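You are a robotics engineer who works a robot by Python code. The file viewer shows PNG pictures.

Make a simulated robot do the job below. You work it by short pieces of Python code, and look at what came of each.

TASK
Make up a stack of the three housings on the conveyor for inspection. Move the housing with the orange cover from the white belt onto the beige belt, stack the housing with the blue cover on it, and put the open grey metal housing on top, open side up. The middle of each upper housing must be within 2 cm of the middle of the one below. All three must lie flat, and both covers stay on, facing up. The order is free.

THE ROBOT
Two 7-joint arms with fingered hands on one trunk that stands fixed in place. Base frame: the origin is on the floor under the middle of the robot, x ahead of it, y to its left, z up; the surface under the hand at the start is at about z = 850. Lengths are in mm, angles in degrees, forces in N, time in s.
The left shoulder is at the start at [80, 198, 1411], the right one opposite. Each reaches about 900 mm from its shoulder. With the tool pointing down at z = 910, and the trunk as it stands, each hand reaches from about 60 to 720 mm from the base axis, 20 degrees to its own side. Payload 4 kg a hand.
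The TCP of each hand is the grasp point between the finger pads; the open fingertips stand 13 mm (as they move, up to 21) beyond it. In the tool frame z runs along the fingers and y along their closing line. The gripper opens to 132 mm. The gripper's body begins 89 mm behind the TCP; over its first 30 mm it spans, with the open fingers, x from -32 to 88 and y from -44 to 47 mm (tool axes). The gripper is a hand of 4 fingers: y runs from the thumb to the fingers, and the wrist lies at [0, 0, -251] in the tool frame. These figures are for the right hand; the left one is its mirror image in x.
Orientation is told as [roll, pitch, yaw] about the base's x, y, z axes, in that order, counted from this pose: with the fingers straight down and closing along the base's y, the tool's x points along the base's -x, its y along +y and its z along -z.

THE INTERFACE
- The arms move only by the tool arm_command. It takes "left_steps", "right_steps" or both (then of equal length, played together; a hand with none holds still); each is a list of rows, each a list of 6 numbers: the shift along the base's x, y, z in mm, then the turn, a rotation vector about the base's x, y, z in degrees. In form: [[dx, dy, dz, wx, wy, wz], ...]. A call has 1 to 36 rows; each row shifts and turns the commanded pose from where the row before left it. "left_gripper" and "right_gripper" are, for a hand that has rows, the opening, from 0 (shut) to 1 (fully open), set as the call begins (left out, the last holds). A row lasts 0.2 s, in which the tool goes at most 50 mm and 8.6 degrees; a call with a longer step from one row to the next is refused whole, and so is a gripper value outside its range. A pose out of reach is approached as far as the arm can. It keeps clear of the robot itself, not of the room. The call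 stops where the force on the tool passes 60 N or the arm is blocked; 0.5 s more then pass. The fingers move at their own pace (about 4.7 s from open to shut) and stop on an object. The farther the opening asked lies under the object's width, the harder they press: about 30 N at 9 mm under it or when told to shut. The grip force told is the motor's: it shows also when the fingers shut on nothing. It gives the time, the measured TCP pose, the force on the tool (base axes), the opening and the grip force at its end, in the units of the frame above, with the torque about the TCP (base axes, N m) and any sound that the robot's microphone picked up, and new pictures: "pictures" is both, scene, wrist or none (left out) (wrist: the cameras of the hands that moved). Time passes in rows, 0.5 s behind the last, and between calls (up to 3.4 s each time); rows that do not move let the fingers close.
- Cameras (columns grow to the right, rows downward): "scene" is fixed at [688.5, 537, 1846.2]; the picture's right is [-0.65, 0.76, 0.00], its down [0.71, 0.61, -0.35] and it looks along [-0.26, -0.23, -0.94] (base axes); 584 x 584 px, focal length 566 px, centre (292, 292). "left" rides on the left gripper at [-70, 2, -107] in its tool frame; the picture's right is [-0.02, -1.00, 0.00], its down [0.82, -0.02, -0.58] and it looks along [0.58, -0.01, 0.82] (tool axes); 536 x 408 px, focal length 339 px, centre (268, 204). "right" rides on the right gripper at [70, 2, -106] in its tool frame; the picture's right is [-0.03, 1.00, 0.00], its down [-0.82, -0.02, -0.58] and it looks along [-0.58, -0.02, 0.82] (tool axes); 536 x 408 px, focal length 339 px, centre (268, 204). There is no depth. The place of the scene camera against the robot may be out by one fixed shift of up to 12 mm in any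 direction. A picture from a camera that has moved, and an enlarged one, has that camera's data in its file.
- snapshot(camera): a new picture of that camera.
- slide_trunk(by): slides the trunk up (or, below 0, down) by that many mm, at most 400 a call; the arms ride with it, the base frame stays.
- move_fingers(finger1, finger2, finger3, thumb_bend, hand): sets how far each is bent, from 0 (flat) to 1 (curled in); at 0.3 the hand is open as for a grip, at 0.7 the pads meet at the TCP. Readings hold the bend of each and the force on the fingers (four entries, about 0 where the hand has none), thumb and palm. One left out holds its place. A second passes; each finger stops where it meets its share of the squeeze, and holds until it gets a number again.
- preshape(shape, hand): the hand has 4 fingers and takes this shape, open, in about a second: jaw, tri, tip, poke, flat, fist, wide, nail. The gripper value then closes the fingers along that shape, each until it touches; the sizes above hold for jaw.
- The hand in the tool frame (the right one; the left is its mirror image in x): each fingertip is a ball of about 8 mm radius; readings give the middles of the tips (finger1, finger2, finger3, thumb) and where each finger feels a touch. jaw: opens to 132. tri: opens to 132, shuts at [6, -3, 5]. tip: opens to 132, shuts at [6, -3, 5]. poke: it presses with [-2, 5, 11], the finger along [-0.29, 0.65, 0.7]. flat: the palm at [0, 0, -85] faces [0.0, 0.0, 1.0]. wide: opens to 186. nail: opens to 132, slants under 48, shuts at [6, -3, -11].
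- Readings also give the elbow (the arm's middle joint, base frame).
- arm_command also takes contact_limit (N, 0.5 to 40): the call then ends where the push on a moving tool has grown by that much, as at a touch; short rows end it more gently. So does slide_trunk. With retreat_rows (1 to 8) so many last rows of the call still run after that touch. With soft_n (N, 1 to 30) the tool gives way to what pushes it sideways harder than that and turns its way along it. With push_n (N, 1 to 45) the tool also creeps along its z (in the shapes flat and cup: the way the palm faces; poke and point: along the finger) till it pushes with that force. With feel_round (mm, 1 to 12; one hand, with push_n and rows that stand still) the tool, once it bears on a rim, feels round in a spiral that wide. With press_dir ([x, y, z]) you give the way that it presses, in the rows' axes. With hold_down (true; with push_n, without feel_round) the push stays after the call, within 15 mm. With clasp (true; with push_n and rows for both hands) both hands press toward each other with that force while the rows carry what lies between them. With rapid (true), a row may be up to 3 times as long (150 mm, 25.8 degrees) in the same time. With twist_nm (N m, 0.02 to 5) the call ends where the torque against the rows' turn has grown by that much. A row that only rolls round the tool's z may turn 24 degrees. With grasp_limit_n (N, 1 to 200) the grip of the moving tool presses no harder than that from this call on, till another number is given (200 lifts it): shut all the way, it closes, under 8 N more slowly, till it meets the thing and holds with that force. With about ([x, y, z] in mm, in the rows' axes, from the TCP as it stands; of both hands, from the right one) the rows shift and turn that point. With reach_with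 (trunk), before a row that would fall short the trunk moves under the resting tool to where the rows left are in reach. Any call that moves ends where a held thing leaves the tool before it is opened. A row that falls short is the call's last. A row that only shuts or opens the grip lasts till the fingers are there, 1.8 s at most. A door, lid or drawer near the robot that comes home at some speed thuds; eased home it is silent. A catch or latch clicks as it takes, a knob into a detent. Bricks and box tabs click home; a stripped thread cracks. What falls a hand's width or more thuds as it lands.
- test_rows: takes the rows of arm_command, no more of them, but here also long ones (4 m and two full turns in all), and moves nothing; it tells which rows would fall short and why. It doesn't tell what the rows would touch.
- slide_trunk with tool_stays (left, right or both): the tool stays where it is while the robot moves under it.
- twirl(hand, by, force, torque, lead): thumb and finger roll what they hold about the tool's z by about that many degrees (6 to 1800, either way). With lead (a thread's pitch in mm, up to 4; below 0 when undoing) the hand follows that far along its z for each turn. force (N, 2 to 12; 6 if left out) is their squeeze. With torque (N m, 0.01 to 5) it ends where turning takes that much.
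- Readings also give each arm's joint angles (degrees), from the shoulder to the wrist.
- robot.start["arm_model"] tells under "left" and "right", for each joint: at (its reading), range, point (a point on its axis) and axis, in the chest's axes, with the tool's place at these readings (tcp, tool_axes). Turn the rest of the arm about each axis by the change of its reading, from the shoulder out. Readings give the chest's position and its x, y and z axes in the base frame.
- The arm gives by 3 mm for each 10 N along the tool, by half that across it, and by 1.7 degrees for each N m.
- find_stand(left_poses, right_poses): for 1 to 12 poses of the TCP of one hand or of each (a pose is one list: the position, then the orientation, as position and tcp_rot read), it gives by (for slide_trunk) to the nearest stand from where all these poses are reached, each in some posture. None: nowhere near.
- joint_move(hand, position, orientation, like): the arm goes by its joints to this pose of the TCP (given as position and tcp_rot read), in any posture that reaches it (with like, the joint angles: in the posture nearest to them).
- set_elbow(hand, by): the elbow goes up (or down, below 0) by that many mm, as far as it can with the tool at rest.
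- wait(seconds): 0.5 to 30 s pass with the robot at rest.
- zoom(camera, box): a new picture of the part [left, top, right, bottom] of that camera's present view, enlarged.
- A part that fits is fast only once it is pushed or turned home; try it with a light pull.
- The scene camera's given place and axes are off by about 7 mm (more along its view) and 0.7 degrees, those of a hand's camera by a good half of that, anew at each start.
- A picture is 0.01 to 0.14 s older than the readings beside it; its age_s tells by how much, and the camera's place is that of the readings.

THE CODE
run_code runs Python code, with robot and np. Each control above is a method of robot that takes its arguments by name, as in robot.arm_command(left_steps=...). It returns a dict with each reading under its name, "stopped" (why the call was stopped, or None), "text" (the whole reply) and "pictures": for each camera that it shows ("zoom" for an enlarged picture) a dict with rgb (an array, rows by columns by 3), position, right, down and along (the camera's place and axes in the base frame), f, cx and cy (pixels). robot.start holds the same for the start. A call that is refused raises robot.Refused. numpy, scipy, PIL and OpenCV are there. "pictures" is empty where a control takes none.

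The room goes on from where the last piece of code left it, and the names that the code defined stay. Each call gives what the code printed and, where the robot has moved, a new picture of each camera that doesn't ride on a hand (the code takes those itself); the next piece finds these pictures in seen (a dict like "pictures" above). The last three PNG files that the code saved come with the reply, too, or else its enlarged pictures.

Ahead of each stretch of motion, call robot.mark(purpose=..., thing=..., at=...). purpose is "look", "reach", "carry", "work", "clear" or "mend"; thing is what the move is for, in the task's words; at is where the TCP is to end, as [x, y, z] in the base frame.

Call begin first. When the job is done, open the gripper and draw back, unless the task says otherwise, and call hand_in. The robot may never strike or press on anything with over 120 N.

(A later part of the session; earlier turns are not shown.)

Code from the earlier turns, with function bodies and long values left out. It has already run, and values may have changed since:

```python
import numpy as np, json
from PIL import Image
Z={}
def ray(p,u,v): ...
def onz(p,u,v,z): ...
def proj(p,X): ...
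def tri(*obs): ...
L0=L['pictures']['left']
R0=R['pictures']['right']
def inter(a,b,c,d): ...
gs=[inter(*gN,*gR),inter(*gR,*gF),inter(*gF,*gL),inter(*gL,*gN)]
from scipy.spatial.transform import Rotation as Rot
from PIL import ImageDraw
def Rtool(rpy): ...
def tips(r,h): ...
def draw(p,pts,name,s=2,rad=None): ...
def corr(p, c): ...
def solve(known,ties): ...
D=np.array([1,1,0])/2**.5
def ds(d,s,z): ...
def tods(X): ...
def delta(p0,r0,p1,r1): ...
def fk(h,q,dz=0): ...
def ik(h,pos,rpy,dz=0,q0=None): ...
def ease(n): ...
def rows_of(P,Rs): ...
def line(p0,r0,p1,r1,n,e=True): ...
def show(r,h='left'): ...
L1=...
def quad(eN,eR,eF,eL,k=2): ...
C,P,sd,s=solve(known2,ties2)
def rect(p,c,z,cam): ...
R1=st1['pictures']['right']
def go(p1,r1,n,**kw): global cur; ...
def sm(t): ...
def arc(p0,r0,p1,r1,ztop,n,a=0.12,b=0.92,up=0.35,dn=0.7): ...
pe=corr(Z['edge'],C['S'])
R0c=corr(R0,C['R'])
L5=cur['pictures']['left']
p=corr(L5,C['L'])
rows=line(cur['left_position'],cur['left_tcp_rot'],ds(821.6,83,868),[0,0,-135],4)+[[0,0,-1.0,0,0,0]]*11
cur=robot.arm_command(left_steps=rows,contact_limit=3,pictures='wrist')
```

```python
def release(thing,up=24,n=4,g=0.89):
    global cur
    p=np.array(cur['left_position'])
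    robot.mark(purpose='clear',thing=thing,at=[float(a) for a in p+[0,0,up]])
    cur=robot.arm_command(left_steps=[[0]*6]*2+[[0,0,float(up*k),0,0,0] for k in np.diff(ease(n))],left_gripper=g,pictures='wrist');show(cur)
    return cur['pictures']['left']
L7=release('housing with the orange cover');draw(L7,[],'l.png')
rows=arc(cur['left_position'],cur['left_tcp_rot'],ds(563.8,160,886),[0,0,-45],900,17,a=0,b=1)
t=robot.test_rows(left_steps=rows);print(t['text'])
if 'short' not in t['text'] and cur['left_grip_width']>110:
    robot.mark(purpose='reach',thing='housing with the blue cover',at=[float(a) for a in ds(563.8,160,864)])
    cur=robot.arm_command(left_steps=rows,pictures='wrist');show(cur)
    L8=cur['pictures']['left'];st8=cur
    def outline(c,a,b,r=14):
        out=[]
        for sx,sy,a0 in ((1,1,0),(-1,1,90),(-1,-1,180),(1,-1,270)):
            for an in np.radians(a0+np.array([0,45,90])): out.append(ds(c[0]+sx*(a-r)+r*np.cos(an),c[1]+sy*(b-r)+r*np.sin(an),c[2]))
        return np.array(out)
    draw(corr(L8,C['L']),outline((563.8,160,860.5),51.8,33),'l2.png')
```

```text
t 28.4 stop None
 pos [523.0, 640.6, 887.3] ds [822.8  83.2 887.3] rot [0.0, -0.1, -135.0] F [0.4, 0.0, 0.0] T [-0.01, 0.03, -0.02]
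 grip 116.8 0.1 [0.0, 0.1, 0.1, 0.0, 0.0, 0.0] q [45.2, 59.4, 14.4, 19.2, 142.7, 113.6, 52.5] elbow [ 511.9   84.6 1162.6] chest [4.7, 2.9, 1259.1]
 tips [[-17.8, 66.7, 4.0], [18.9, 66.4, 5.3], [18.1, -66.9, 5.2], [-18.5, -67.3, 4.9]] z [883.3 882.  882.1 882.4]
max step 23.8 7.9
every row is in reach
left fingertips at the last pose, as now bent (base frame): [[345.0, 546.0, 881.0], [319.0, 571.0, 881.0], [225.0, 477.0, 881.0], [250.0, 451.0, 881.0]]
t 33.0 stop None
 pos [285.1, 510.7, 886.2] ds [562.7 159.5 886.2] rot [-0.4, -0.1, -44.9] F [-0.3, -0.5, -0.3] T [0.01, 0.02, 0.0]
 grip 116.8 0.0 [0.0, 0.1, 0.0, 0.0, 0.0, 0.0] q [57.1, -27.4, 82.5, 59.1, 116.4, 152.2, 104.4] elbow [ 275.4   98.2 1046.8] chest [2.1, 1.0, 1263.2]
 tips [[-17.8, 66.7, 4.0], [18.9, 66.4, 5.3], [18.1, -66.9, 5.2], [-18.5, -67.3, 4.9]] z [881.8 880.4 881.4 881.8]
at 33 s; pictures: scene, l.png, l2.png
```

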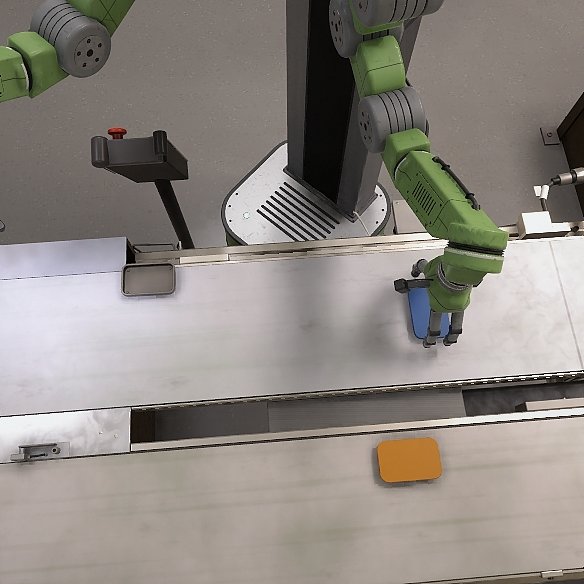

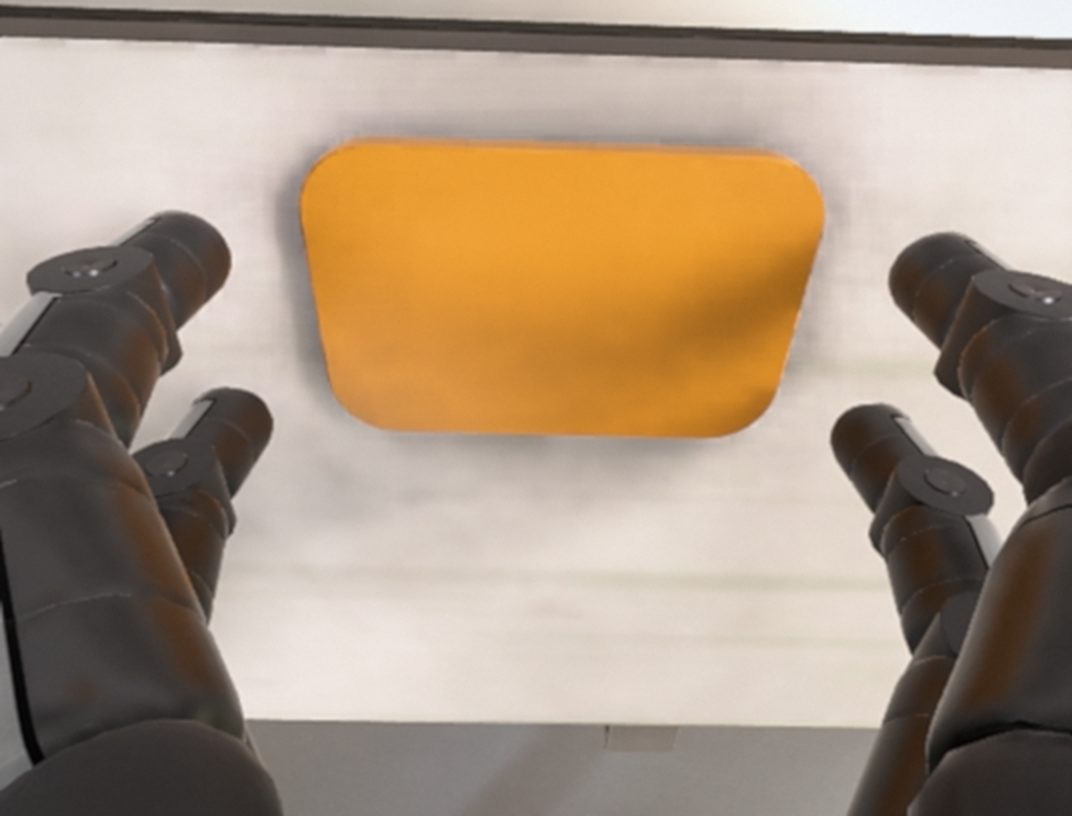

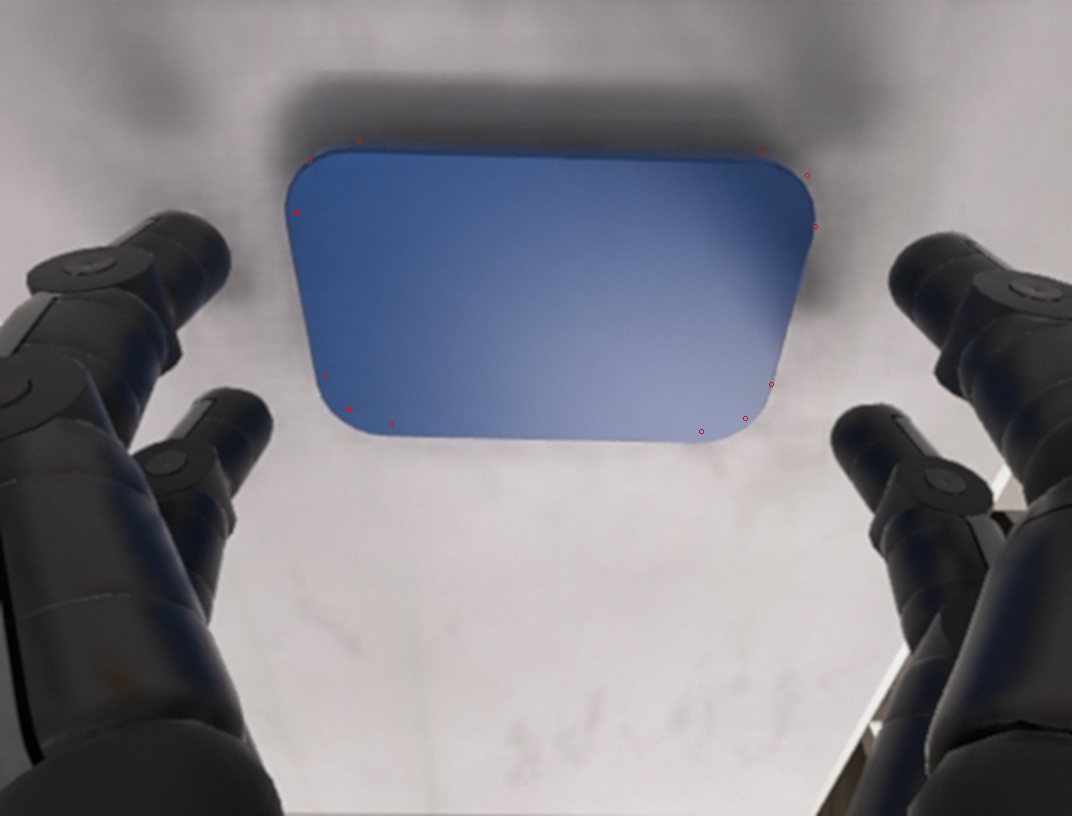

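```python
b8=quad(((288,215),(317,380)),((350,153),(750,162)),((813,230),(771,395)),((385,435),(700,442)))
for z in (860.5,862): print(rect(L8,b8,z,'L'))
c=rect(L8,b8,862,'L')[0]
go([c[0],c[1],864],[0,0,-44.8],5);show(cur)
cur=robot.arm_command(left_steps=[[0]*6]*3,left_gripper=0.6,grasp_limit_n=15,pictures='wrist');show(cur)
st9=cur;L9=cur['pictures']['left'];draw(L9,[],'l.png')
r=robot.zoom(camera='scene',box=[360,410,460,510]); Z['or_pl']=r['pictures']['zoom'];draw(corr(Z['or_pl'],C['S']),outline((822,83.7,861),33,51.8),'c.png')
```

```text
(array([284.3, 514.4, 860.5]), array([564.7, 162.7, 860.5]), array([ 66.8, 104.8,  67.7, 106.6]), np.float64(45.1), np.float64(135.3))
(array([284.9, 513.8, 862. ]), array([564.8, 161.9, 862. ]), array([ 66. , 103.6,  67. , 105.4]), np.float64(45.1), np.float64(135.3))
t 34.2 stop None
 pos [284.0, 512.4, 864.0] ds [563.1 161.5 864. ] rot [0.0, -0.2, -44.8] F [0.2, -0.7, -0.1] T [0.01, 0.02, 0.07]
 grip 116.8 0.1 [0.1, 0.0, 0.1, 0.1, 0.0, 0.0] q [57.5, -25.8, 76.0, 62.6, 120.0, 148.1, 107.5] elbow [ 274.1  101.  1029. ] chest [2.0, 0.9, 1263.2]
 tips [[-17.8, 66.7, 4.0], [18.9, 66.4, 5.3], [18.1, -66.9, 5.2], [-18.5, -67.3, 4.9]] z [860.1 858.6 858.7 859.2]
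t 35.6 stop None
 pos [284.0, 512.5, 864.3] ds [563.2 161.6 864.3] rot [0.0, -0.1, -44.8] F [-0.2, 0.9, -0.2] T [-0.02, 0.02, -0.01]
 grip 99.9 14.8 [12.3, 12.0, 13.1, 0.1, 10.9, 0.1] q [57.4, -25.8, 76.0, 62.6, 120.0, 148.2, 107.5] elbow [ 271.    97.7 1033.6] chest [2.0, 0.9, 1263.2]
 tips [[-17.5, 56.0, 5.4], [17.7, 55.6, 5.8], [17.3, -57.5, 5.4], [-19.0, -57.5, 6.7]] z [858.9 858.5 858.9 857.6]
  left_mean force: [-0.18, 0.19, 0.05]
  left_touch: [[-18.5, 50.6, 5.6], [16.7, 50.7, 6.4], [16.2, -53.5, 4.9], [-18.5, -53.3, 4.6]]
  right_mean force: [0.15, 0.12, 0.04]
at 36 s; pictures: scene, l.png, c.png
```

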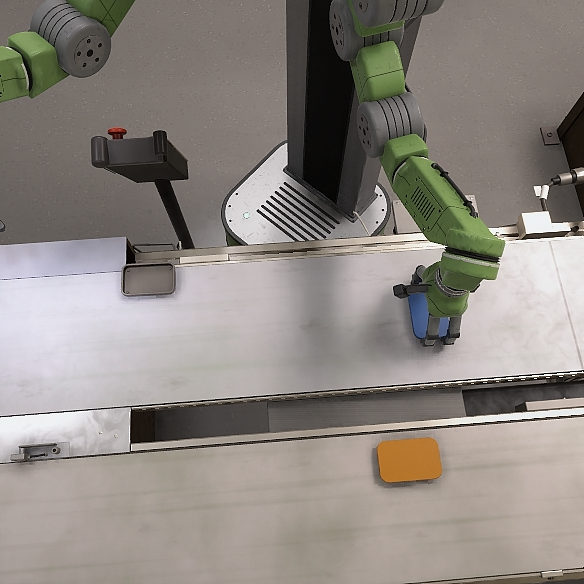

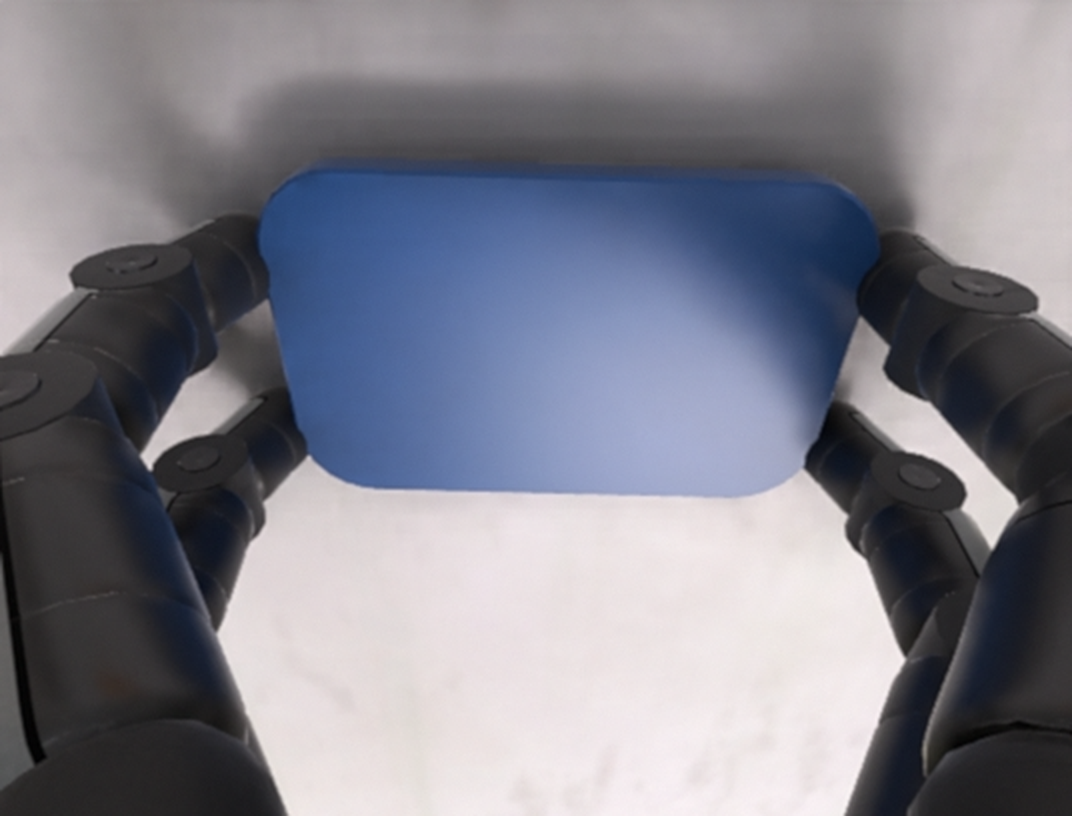

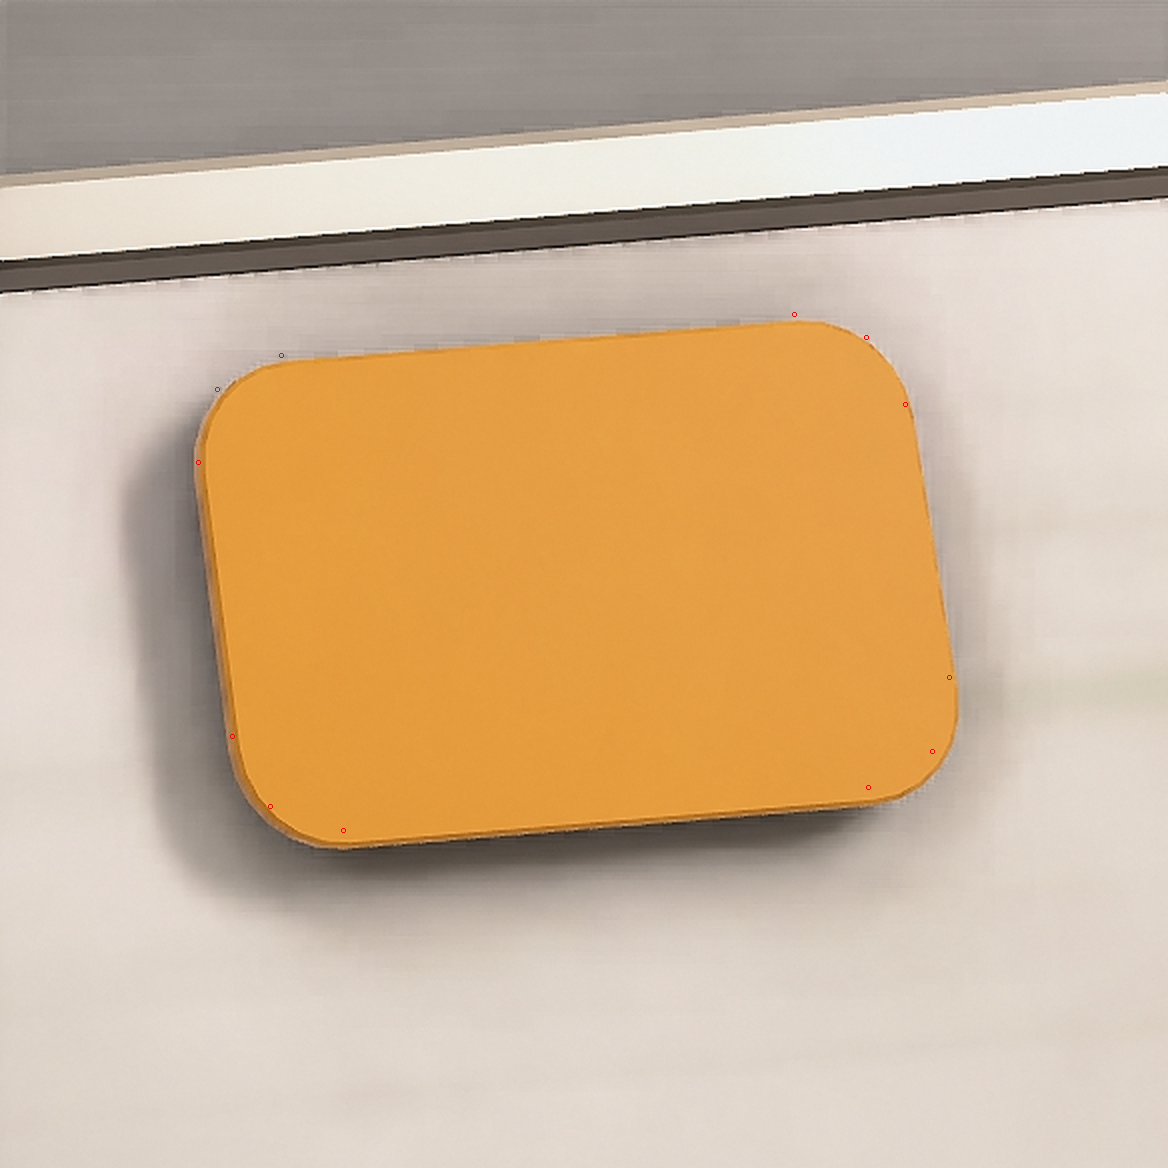

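```python
rows=arc(cur['left_position'],cur['left_tcp_rot'],ds(824.5,83.7,890),[0,0,-135],908,22,a=0.12,b=0.92)
t=robot.test_rows(left_steps=rows+[[0,0,-9,0,0,0]]*2);print(t['text'])
if 'short' not in t['text']:
    robot.mark(purpose='carry',thing='housing with the blue cover',at=[float(a) for a in ds(824.5,83.7,877)])
    cur=robot.arm_command(left_steps=rows,pictures='wrist');show(cur)
    L10=cur['pictures']['left'];draw(L10,[],'l.png')
    r=robot.zoom(camera='scene',box=[355,410,455,510]);draw(r['pictures']['zoom'],[],'c.png',s=1)
```

```text
max step 23.2 7.7
every row is in reach
left fingertips at the last pose, as now bent (base frame): [[551.0, 592.0, 866.0], [577.0, 617.0, 866.0], [496.0, 698.0, 866.0], [470.0, 672.0, 865.0]]
t 41.1 stop None
 pos [524.6, 644.4, 889.6] ds [826.6  84.7 889.6] rot [0.2, 0.0, -134.7] F [0.1, -0.3, -1.4] T [-0.01, 0.0, -0.01]
 grip 99.9 15.4 [12.3, 11.8, 13.7, 0.0, 10.3, 0.1] q [45.4, 62.1, 11.2, 19.0, 143.5, 112.4, 53.1] elbow [ 516.3   84.6 1165.8] chest [4.7, 1.8, 1259.6]
 tips [[-17.5, 56.0, 5.4], [17.7, 55.6, 5.8], [17.3, -57.5, 5.4], [-19.0, -57.5, 6.7]] z [884.4 884.  884.  882.7]
  left_touch: [[-18.3, 51.0, 5.8], [16.7, 50.9, 6.2], [16.0, -53.1, 4.4], [-19.1, -52.4, 4.8]]
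at 41 s; pictures: scene, l.png, c.png
```

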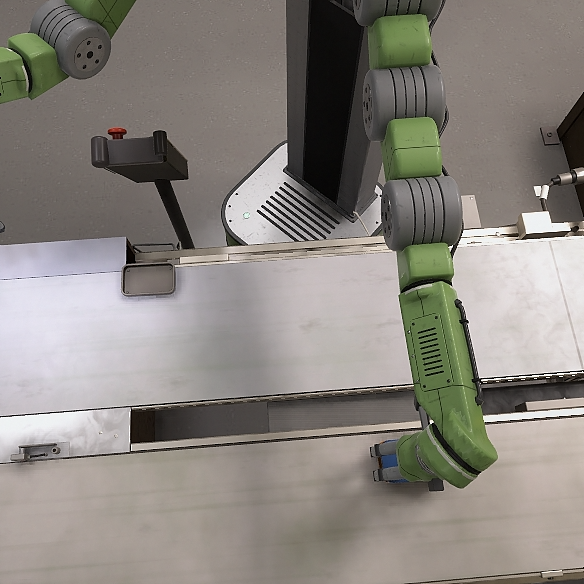

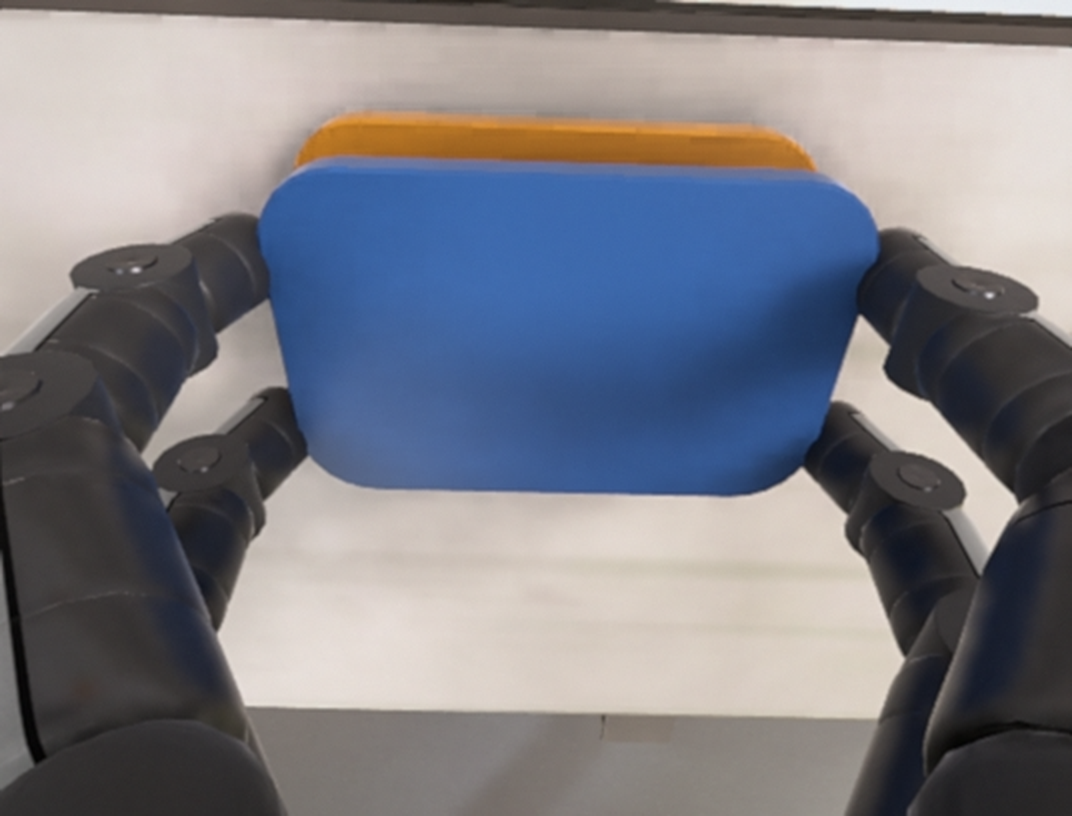

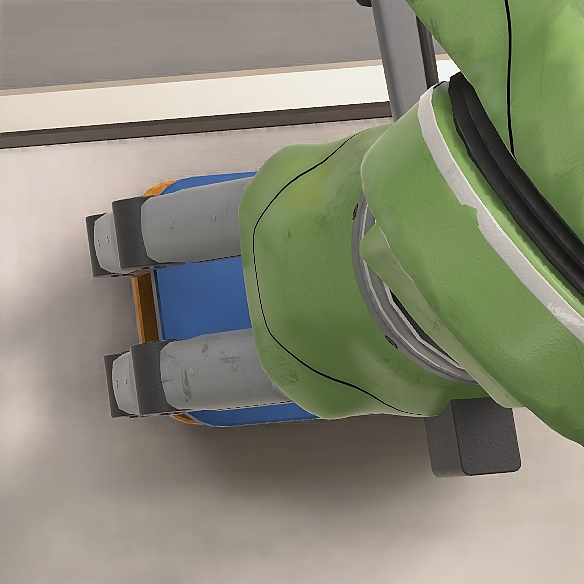

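```python
rows=line(cur['left_position'],cur['left_tcp_rot'],ds(824.8,83.8,880),[0,0,-135],3)+[[0,0,-1.0,0,0,0]]*10
cur=robot.arm_command(left_steps=rows,contact_limit=3,pictures='wrist');show(cur)
draw(cur['pictures']['left'],[],'l.png')
r=robot.zoom(camera='scene',box=[100,225,200,325]);Z['grey2']=r['pictures']['zoom']
pg=corr(Z['grey2'],C['S'])
gc=rect(Z['grey'],gs,860,'S');print(gc)
g=gc[1]
draw(pg,[ds(g[0]+a,g[1]+b,857) for a in(-18,18) for b in (-66,66)],'c.png',rad=8)
```

```text
t 43.2 stop stopped in row 8 (left hand): the force on the tool changed by as much as was asked; the commanded pose now lies on the row's line, as far along as the tool got
 pos [524.1, 641.8, 876.9] ds [824.4  83.2 876.9] rot [0.1, -0.3, -135.3] F [-0.3, 0.0, -0.6] T [0.02, 0.07, 0.0]
 grip 99.9 15.0 [12.3, 11.8, 13.6, 0.0, 10.2, 0.0] q [45.2, 62.2, 9.4, 19.3, 144.3, 110.7, 53.6] elbow [ 516.    86.  1162.2] chest [4.7, 1.6, 1259.6]
 tips [[-17.5, 56.0, 5.4], [17.7, 55.6, 5.8], [18.0, -57.7, 5.2], [-19.0, -57.5, 6.7]] z [871.7 871.1 871.5 870.2]
  left_touch: [[-17.6, 50.3, 6.0], [16.8, 51.7, 5.8], [16.9, -52.7, 4.5], [-19.7, -52.1, 2.8]]
(array([577.9,  71.6, 860. ]), array([ 459.2, -358. ,  860. ]), array([100.5,  63.5, 100.4,  64.1]), np.float64(44.5), np.float64(133.7))
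at 43 s; pictures: scene, l.png, c.png
```

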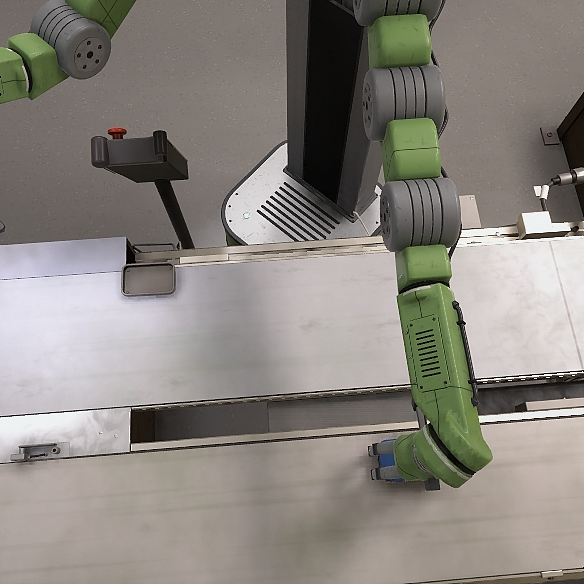

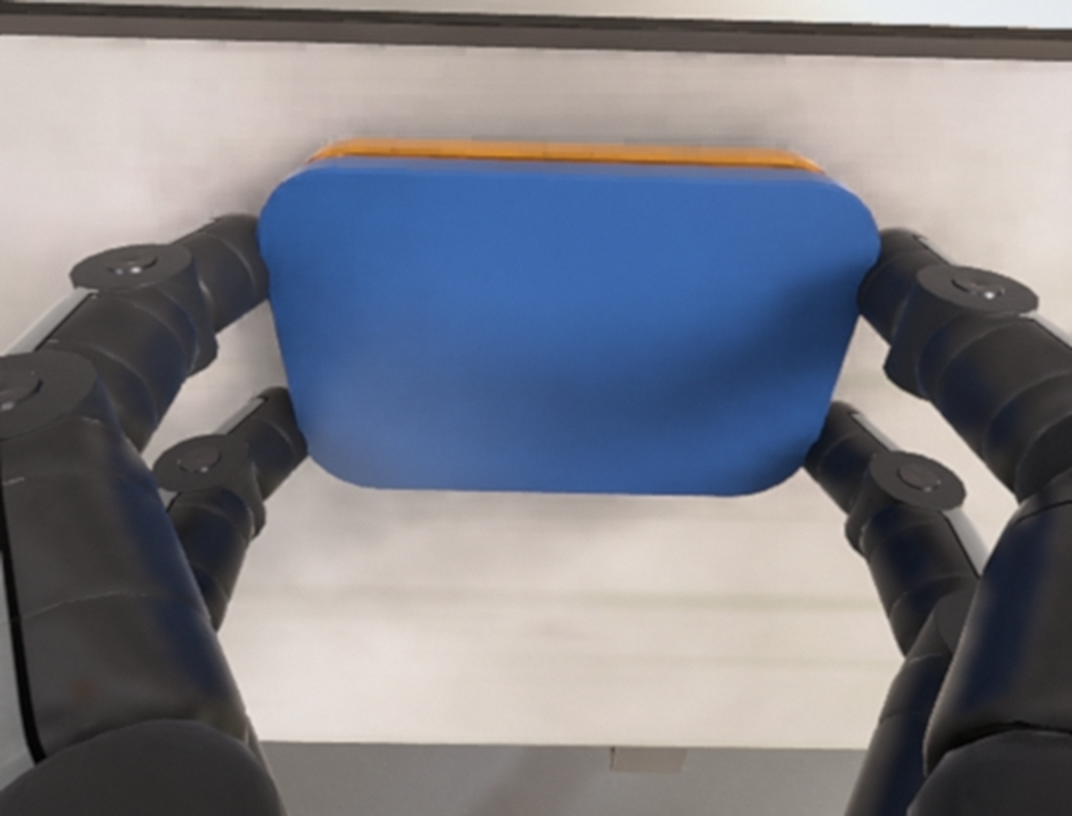

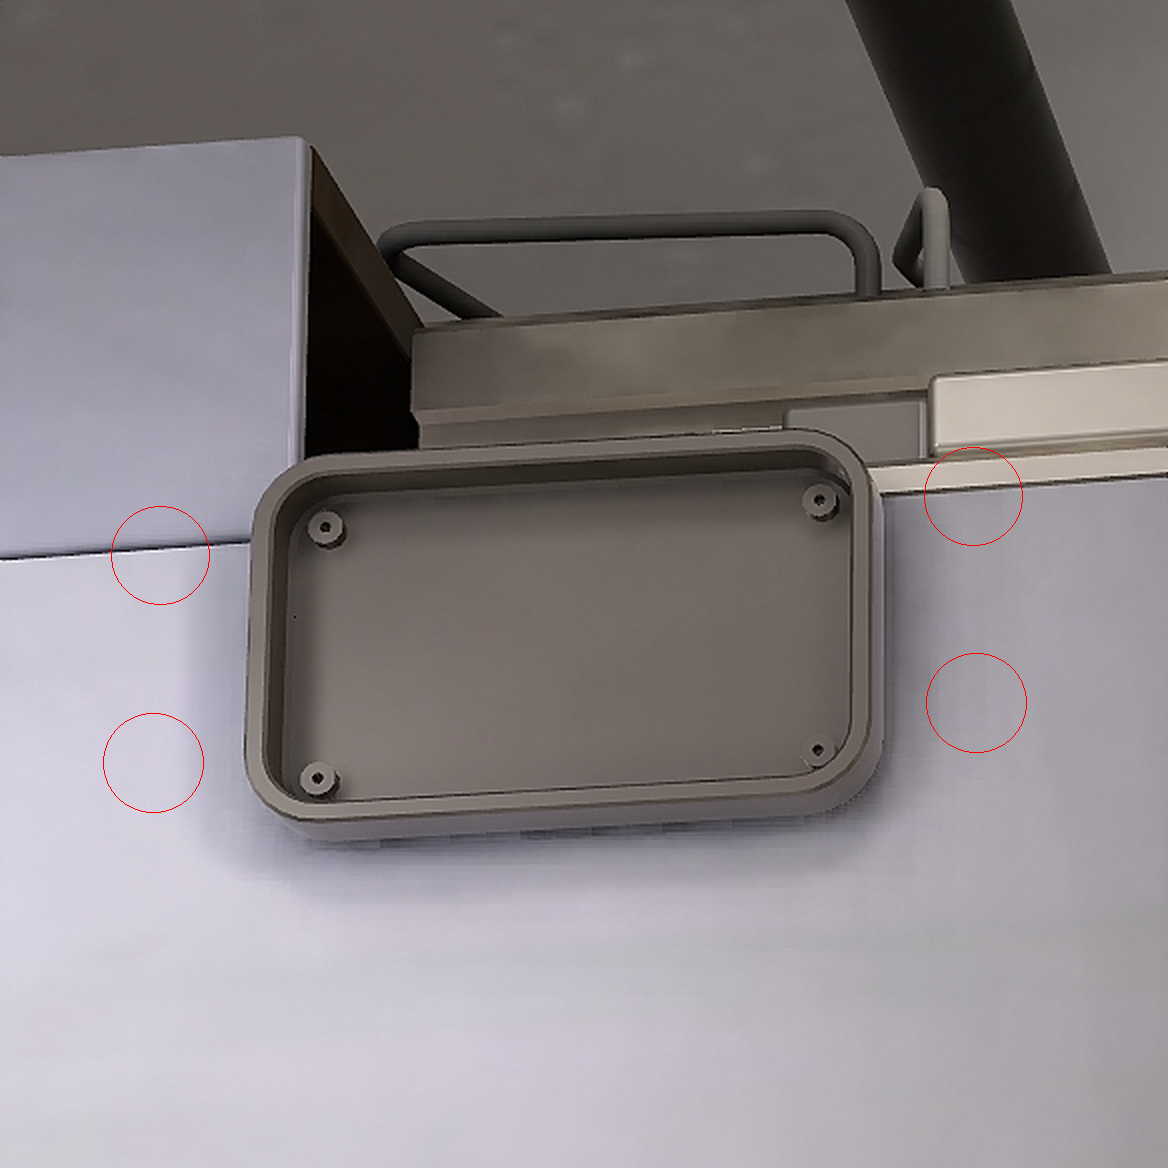

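```python
L11=release('housing with the blue cover');draw(L11,[],'l.png')
scc=corr(robot.snapshot(camera='scene')['pictures']['scene'],C['S'])
im=Image.fromarray(scc['rgb']).resize((1168,1168),Image.LANCZOS);dr=ImageDraw.Draw(im)
def body(pos,rpy):
    q,e,el=ik('left',pos,rpy,-151,cur['left_joint angles']);p,Rm,J=fk('left',q,-151)
    B=[(J[3],62)]+[(J[4]+(J[5]-J[4])*k,55) for k in np.linspace(0,1,6)]+[(p+Rm@[0,0,-z],50) for z in (210,170,130,100)]+[(p+Rm@[-72,0,-112],25),(p+Rm@[-55,0,-140],20)]
    return B
B=body(ds(459,-358,864),[0,0,-136])
for X,rad in B:
    u,v=proj(scc,X)[0]*2;rr=rad*2*scc['f']/((X-scc['position'])@scc['along']);dr.ellipse([u-rr,v-rr,u+rr,v+rr],outline=(255,255,0));print(tods(X),rad)
im.save('c.png')
pp=corr(Z['pend'],C['S'])
for dpost in (385,350,300,250,200,150):
    o,dv=ray(pp,685/2,585/2);t_=(dpost-o@D)/(dv@D);X=o+dv*t_;dep=(X-o)@pp['along']
    top=[o+ray(pp,u/2,v/2)[1]*dep*0.88/(ray(pp,u/2,v/2)[1]@pp['along']) for u,v in ((160,480),(700,435),(310,150))]
    print(dpost,'bottom',tods(X),'post dia',round(dep*125/4718),'estop',round(dep*.88*160/4718),'top',tods(np.array(top)).round().tolist())
```

```text
t 45.9 stop None
 pos [522.4, 641.1, 901.7] ds [822.7  83.9 901.7] rot [0.2, -0.2, -135.3] F [-0.1, 0.4, -0.3] T [0.0, 0.01, 0.02]
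 grip 117.2 0.0 [0.0, 0.0, 0.0, 0.1, 0.0, 0.1] q [45.3, 59.1, 16.1, 19.6, 141.5, 116.3, 50.6] elbow [ 512.8   86.1 1164.7] chest [4.6, 1.6, 1259.6]
 tips [[-18.0, 66.3, 5.4], [17.7, 66.1, 5.6], [17.7, -67.2, 5.4], [-18.9, -66.0, 4.6]] z [896.6 896.3 896.  896.9]
[ 307.2 -101.7 1040.3] 62
[ 360.3 -191.2 1041.4] 55
[ 380.1 -224.5 1056.2] 55
[ 399.8 -257.9 1071. ] 55
[ 419.5 -291.2 1085.8] 55
[ 439.3 -324.6 1100.5] 55
[ 459.  -357.9 1115.3] 55
[ 459. -358. 1074.] 50
[ 459. -358. 1034.] 50
[ 459. -358.  994.] 50
[ 459. -358.  964.] 50
[ 387.  -356.7  976. ] 25
[ 404. -357. 1004.] 20
385 bottom [ 385.  -284.3 1079.2] post dia 24 estop 26 top [[420.0, -350.0, 1178.0], [420.0, -260.0, 1181.0], [371.0, -321.0, 1197.0]]
350 bottom [ 350.  -296.5 1023. ] post dia 25 estop 28 top [[387.0, -366.0, 1129.0], [387.0, -270.0, 1132.0], [334.0, -336.0, 1149.0]]
300 bottom [ 300.  -313.8  942.7] post dia 28 estop 31 top [[341.0, -391.0, 1059.0], [341.0, -285.0, 1062.0], [283.0, -357.0, 1081.0]]
250 bottom [ 250.  -331.2  862.3] post dia 30 estop 34 top [[295.0, -415.0, 989.0], [295.0, -300.0, 992.0], [231.0, -378.0, 1013.0]]
200 bottom [ 200.  -348.6  782. ] post dia 33 estop 37 top [[248.0, -439.0, 919.0], [248.0, -315.0, 922.0], [180.0, -399.0, 945.0]]
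150 bottom [ 150.  -365.9  701.7] post dia 35 estop 39 top [[202.0, -463.0, 849.0], [202.0, -330.0, 853.0], [128.0, -420.0, 877.0]]
at 46 s; pictures: scene, l.png, c.png
```

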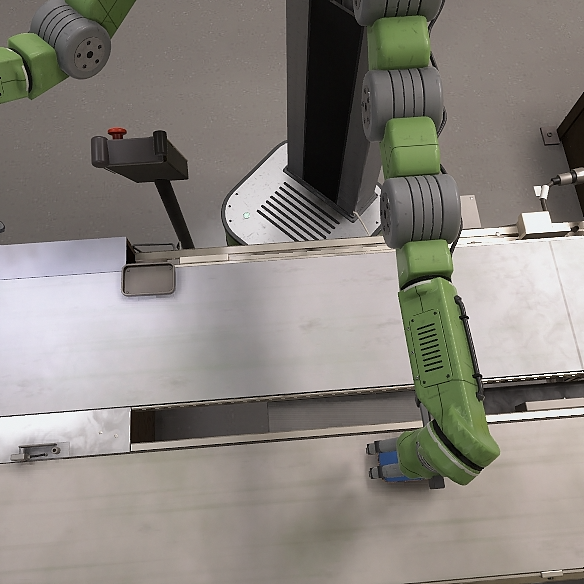

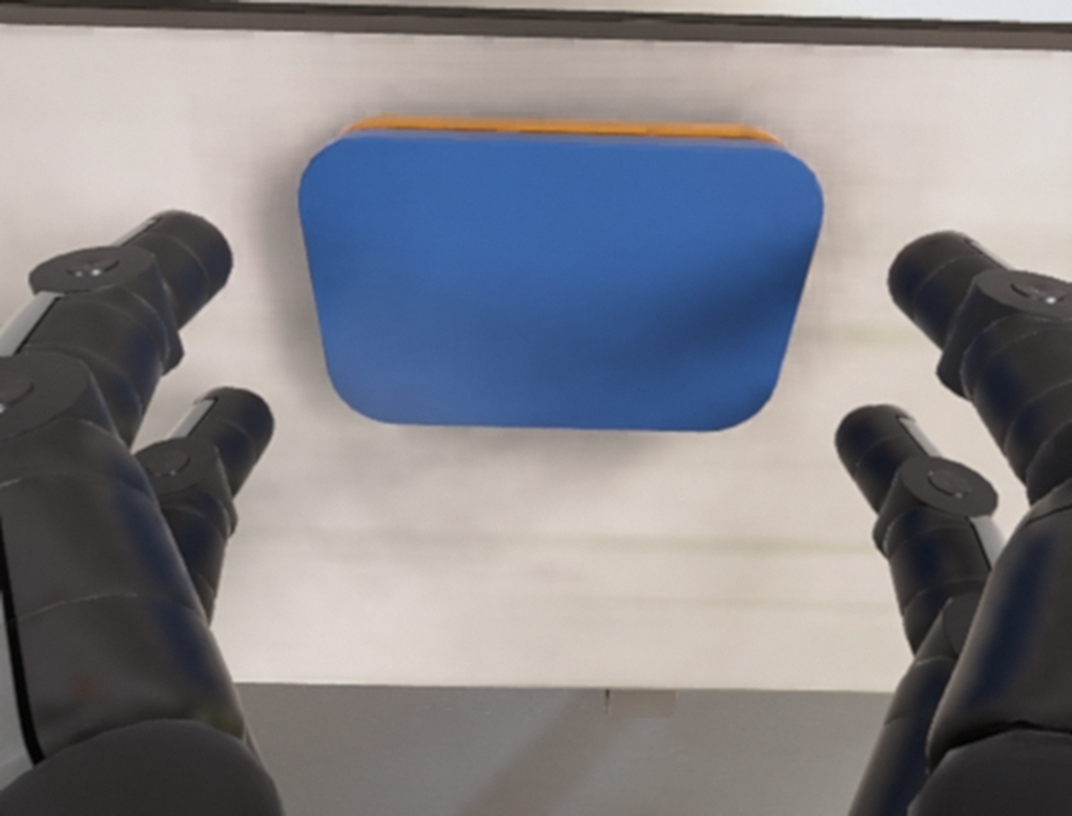

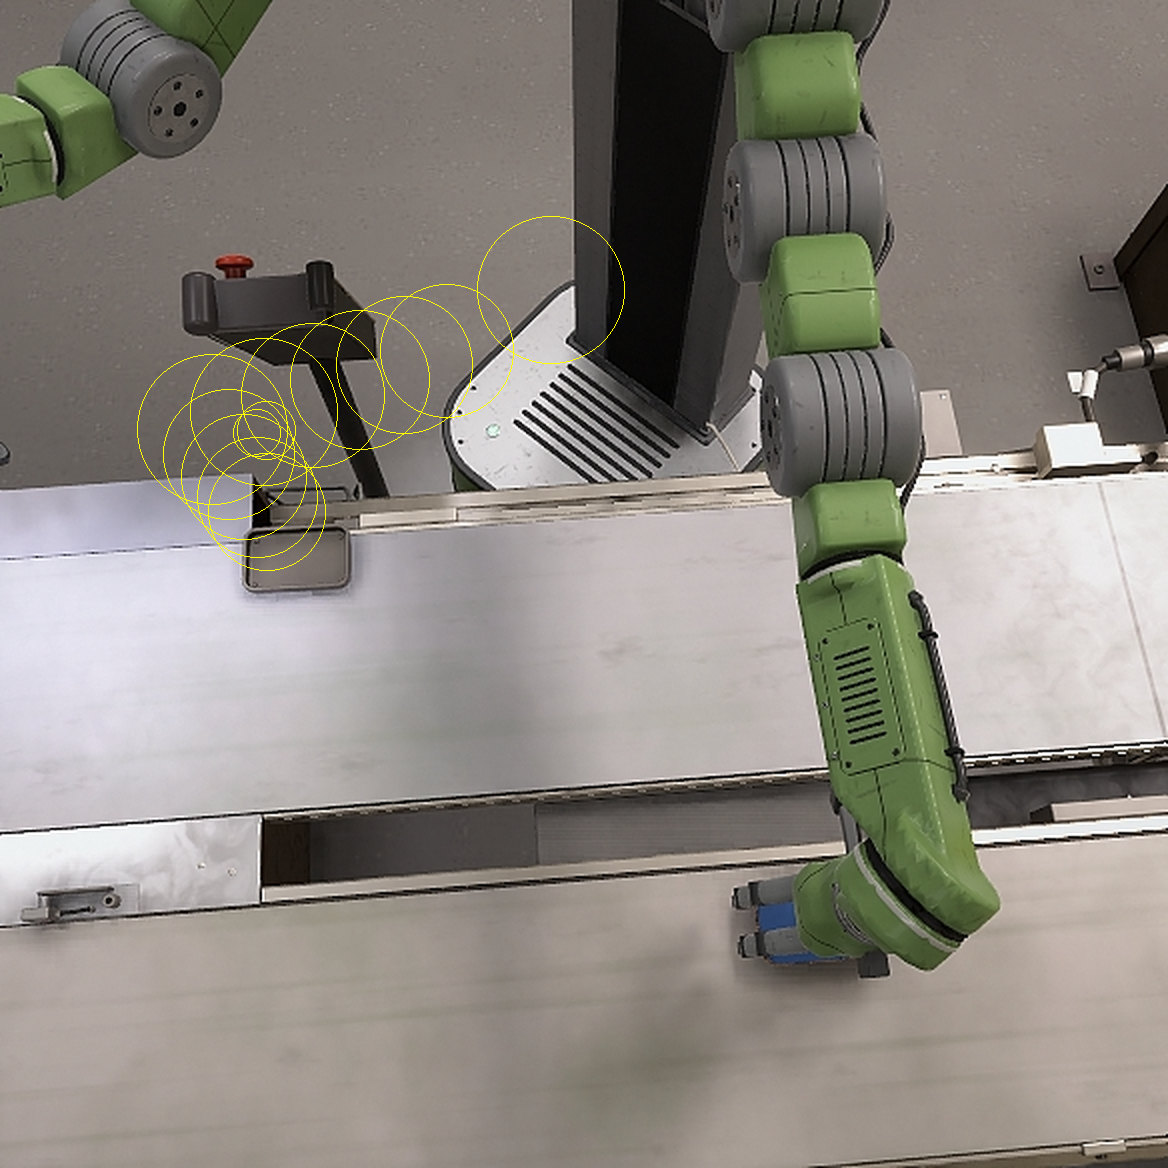

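```python
pl=corr(Z['ltips'],C['S']);L0c=corr(L0,C['L']);Lo=corr(Z['Lor'],C['L']);L1c=corr(L1,C['L'])
for z in (830,840,848,856):
    print(z,'scene',[round(tods(onz(pl,0,v/2,z))[0],1) for v in (549,527,487,460,385)],'grey zoom',[round(tods(onz(pg,1167/2,v/2,z))[0],1) for v in (474,445,436,361,270)])
    print('    L0',[round(tods(onz(L0c,1071/2,v/2,z))[0],1) for v in (14,28,52,88)],'Lor',[round(tods(onz(Lo,1071/2,v/2,z))[0],1) for v in (633,681,745)],'L1',[round(tods(onz(L1c,u/2,v/2,z))[0],1) for u,v in ((1071,113),(1071,205),(940,395),(970,402))])
Rg=corr(Z['Rgrey'],C['R']);R1c=corr(R1,C['R'])
for z in (840,848,856): print(z,'plate edge',tods(onz(pg,0,156/2,z))[0].round(1),tods(onz(R1c,648/2,0,z))[0].round(1),tods(onz(R0c,358/2,0,z))[0].round(1),'seam',tods(onz(pg,0,558/2,z))[0].round(1),tods(onz(R1c,797/2,0,z))[0].round(1))
r1=arc(cur['left_position'],cur['left_tcp_rot'],ds(520,-215,912),[0,0,-218],915,17,a=0,b=1)
r2=line(ds(520,-215,912),[0,0,-218],ds(459,-358,888),[0,0,-226],8)
print(robot.test_rows(left_steps=r1+r2+[[0,0,-25,0,0,0],[0,0,50,0,0,0],[*ds(823-459,84+358,0),0,0,1],[0,0,-28,0,0,0]])['text'])
```

```text
830 scene [np.float64(428.6), np.float64(423.8), np.float64(415.0), np.float64(409.0), np.float64(392.3)] grey zoom [np.float64(428.1), np.float64(422.8), np.float64(421.2), np.float64(407.4), np.float64(390.6)]
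    L0 [np.float64(425.4), np.float64(420.8), np.float64(412.6), np.float64(399.8)] Lor [np.float64(425.4), np.float64(420.0), np.float64(412.5)] L1 [np.float64(422.6), np.float64(410.2), np.float64(422.9), np.float64(411.2)]
840 scene [np.float64(432.9), np.float64(428.1), np.float64(419.4), np.float64(413.5), np.float64(396.9)] grey zoom [np.float64(432.4), np.float64(427.2), np.float64(425.5), np.float64(411.9), np.float64(395.3)]
    L0 [np.float64(430.7), np.float64(426.3), np.float64(418.4), np.float64(406.1)] Lor [np.float64(430.7), np.float64(425.5), np.float64(418.3)] L1 [np.float64(430.1), np.float64(418.3), np.float64(430.4), np.float64(419.3)]
848 scene [np.float64(436.3), np.float64(431.6), np.float64(422.9), np.float64(417.1), np.float64(400.6)] grey zoom [np.float64(435.8), np.float64(430.6), np.float64(429.0), np.float64(415.5), np.float64(399.0)]
    L0 [np.float64(435.0), np.float64(430.7), np.float64(423.0), np.float64(411.1)] Lor [np.float64(435.0), np.float64(429.9), np.float64(422.9)] L1 [np.float64(436.1), np.float64(424.8), np.float64(436.4), np.float64(425.8)]
856 scene [np.float64(439.8), np.float64(435.1), np.float64(426.5), np.float64(420.6), np.float64(404.3)] grey zoom [np.float64(439.3), np.float64(434.1), np.float64(432.5), np.float64(419.1), np.float64(402.7)]
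    L0 [np.float64(439.2), np.float64(435.1), np.float64(427.7), np.float64(416.1)] Lor [np.float64(439.3), np.float64(434.3), np.float64(427.5)] L1 [np.float64(442.1), np.float64(431.3), np.float64(442.4), np.float64(432.2)]
840 plate edge 358.7 365.8 362.4 seam 432.3 441.8
848 plate edge 362.7 364.7 363.3 seam 435.8 439.2
856 plate edge 366.7 363.6 364.2 seam 439.2 436.6
max step 37.5 7.3
every row is in reach
left fingertips at the last pose, as now bent (base frame): [[464.0, 609.0, 879.0], [490.0, 583.0, 879.0], [584.0, 677.0, 880.0], [557.0, 703.0, 880.0]]
at 46 s; pictures: scene
```

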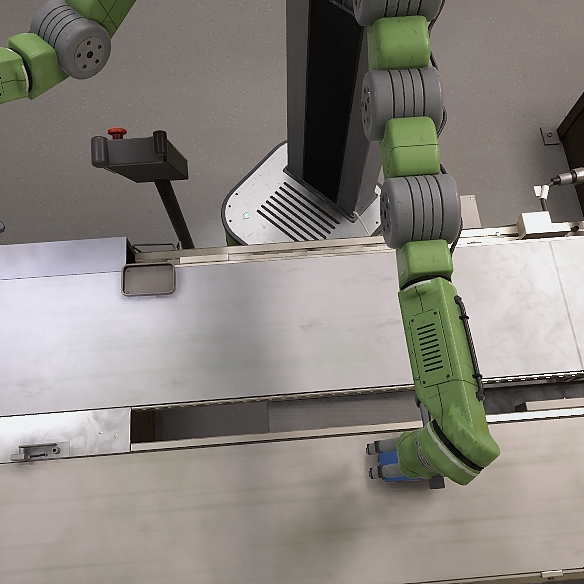

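```python
robot.mark(purpose='reach',thing='open grey metal housing',at=[float(a) for a in ds(459,-358,864)])
cur=robot.arm_command(left_steps=r1,left_gripper=0.61,pictures='wrist');show(cur)
L12=robot.snapshot(camera='left')['pictures']['left'];st12=cur
draw(corr(L12,C['L']),outline((459.2,-358,860),31.8,50.2,12),'l.png')
r=robot.zoom(camera='scene',box=[360,410,460,510]); Z['bl_pl']=r['pictures']['zoom'];draw(corr(Z['bl_pl'],C['S']),outline((823,84.5,874),33,51.8),'c.png',s=1)
```

```text
t 50.3 stop None
 pos [519.4, 216.5, 909.9] ds [ 520.4 -214.2  909.9] rot [-0.2, 0.2, 142.1] F [0.1, -0.1, -0.5] T [0.0, -0.01, 0.01]
 grip 79.6 0.0 [0.0, 0.0, 0.1, 0.1, 0.0, 0.0] q [2.6, -11.9, 86.8, 35.9, 124.0, 142.7, -6.5] elbow [ 298.3   -9.8 1089.2] chest [3.9, 0.6, 1262.9]
 tips [[-17.7, 47.7, 5.0], [18.1, 48.7, 4.0], [18.6, -48.6, 5.3], [-18.5, -48.5, 6.4]] z [904.7 905.8 904.8 903.6]
at 50 s; pictures: scene, l.png, c.png
```

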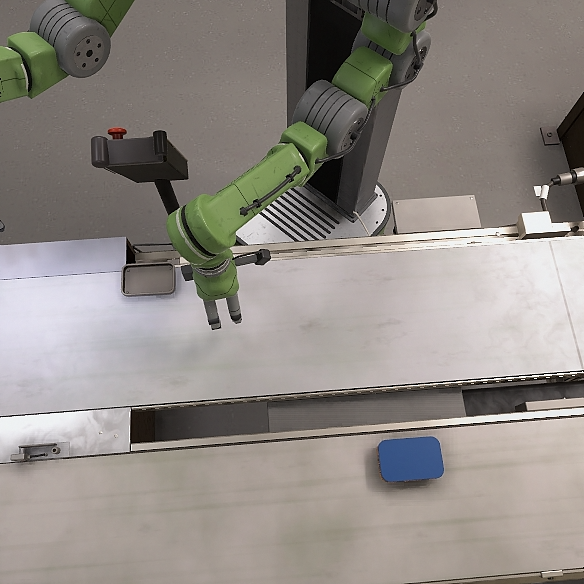

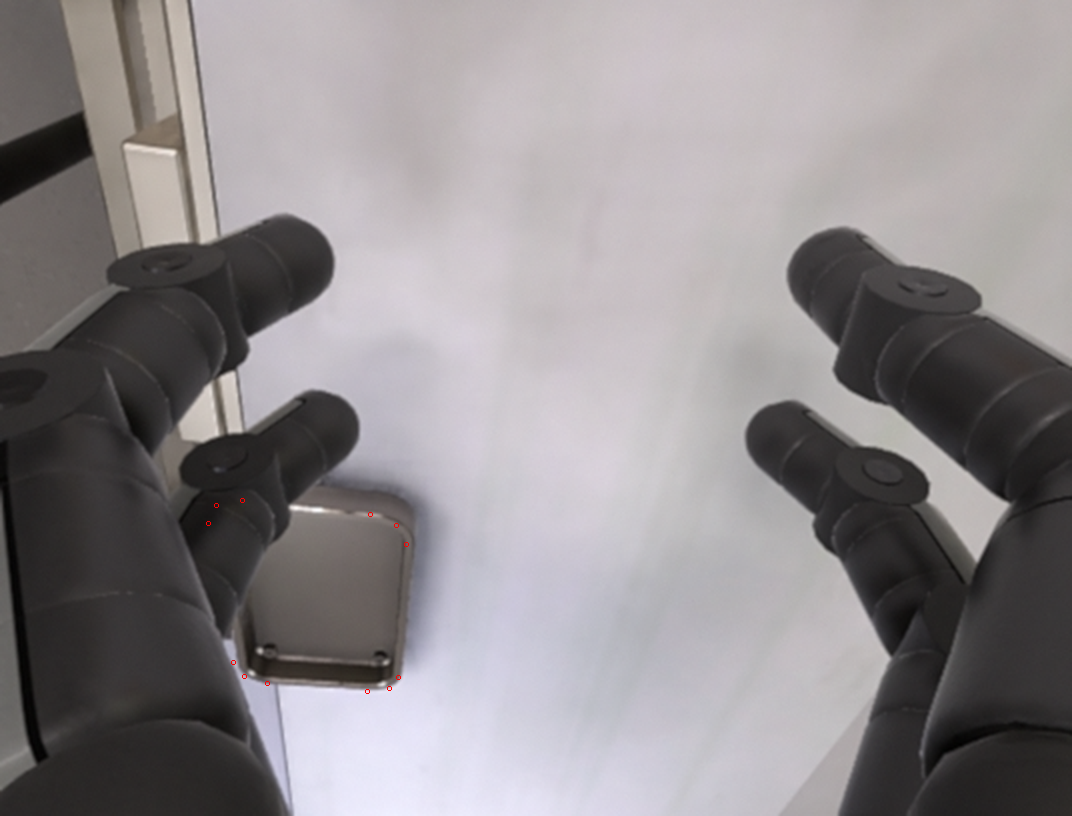

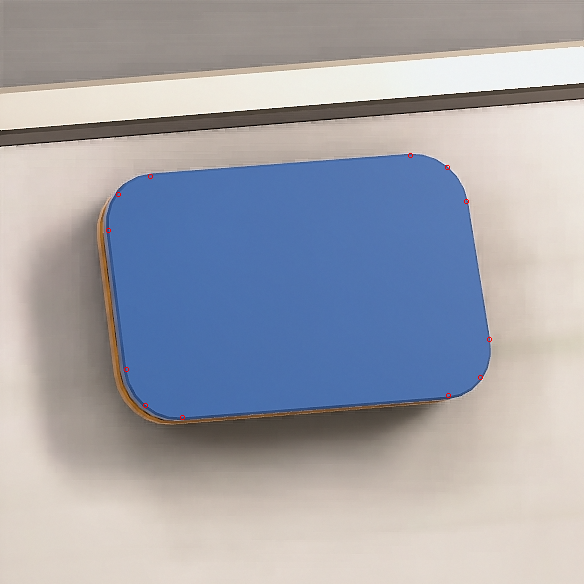

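```python
p=corr(L12,C['L'])
def hint(pa,ua,pb,ub):
    o1,d1=ray(pa,*ua);o2,d2=ray(pb,*ub);t=np.linalg.solve(np.stack([d1[:2],-d2[:2]],1),(o2-o1)[:2]);return tods(o1+d1*t[0]),tods(o2+d2*t[1])
for ua in ((0,174/2),(86/2,133/2)):
    for ub in ((685/2,590/2),(905/2,1155/2)): print(hint(p,ua,pp,ub))
# box: bottom back corners and top back corners
dpost=hint(p,(0,87),pp,(342.5,295))[1];print(dpost)
for u,v in ((480,607),(903,578),(900,430)): print('bottom',tods(onz(pp,u/2,v/2,dpost[2])))
print(tri((p,270/2,653/2),(pg,326/2,527/2)),tri((p,381/2,658/2),(pg,318/2,778/2)))
r=robot.zoom(camera='left',box=[70,225,240,354]);Z['Lg']=r['pictures']['zoom'];draw(corr(Z['Lg'],C['L']),outline((459.2,-358,860),31.8,50.2,12),'l.png')
```

```text
(array([  78. , -391.6,  425. ]), array([  78. , -391.6,  583.2]))
(array([  54.5, -404.9,  392.6]), array([  54.5, -404.9,  111.6]))
(array([  74.4, -392.8,  281.8]), array([  74.4, -392.8,  577.3]))
(array([  50.5, -406.3,  241.4]), array([  50.5, -406.3,  103.1]))
[  78.  -391.6  583.2]
bottom [  79.1 -454.5  583.2]
bottom [  79.  -324.4  583.2]
bottom [  25.8 -324.5  583.2]
(array([591.2,  28.3, 853.6]), [np.float64(1.075357735056837), np.float64(1.0753577350569439)]) (array([622.2,  58.1, 851.1]), [np.float64(1.3971458460448112), np.float64(1.3971458460446844)])
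at 50 s; pictures: l.png
```

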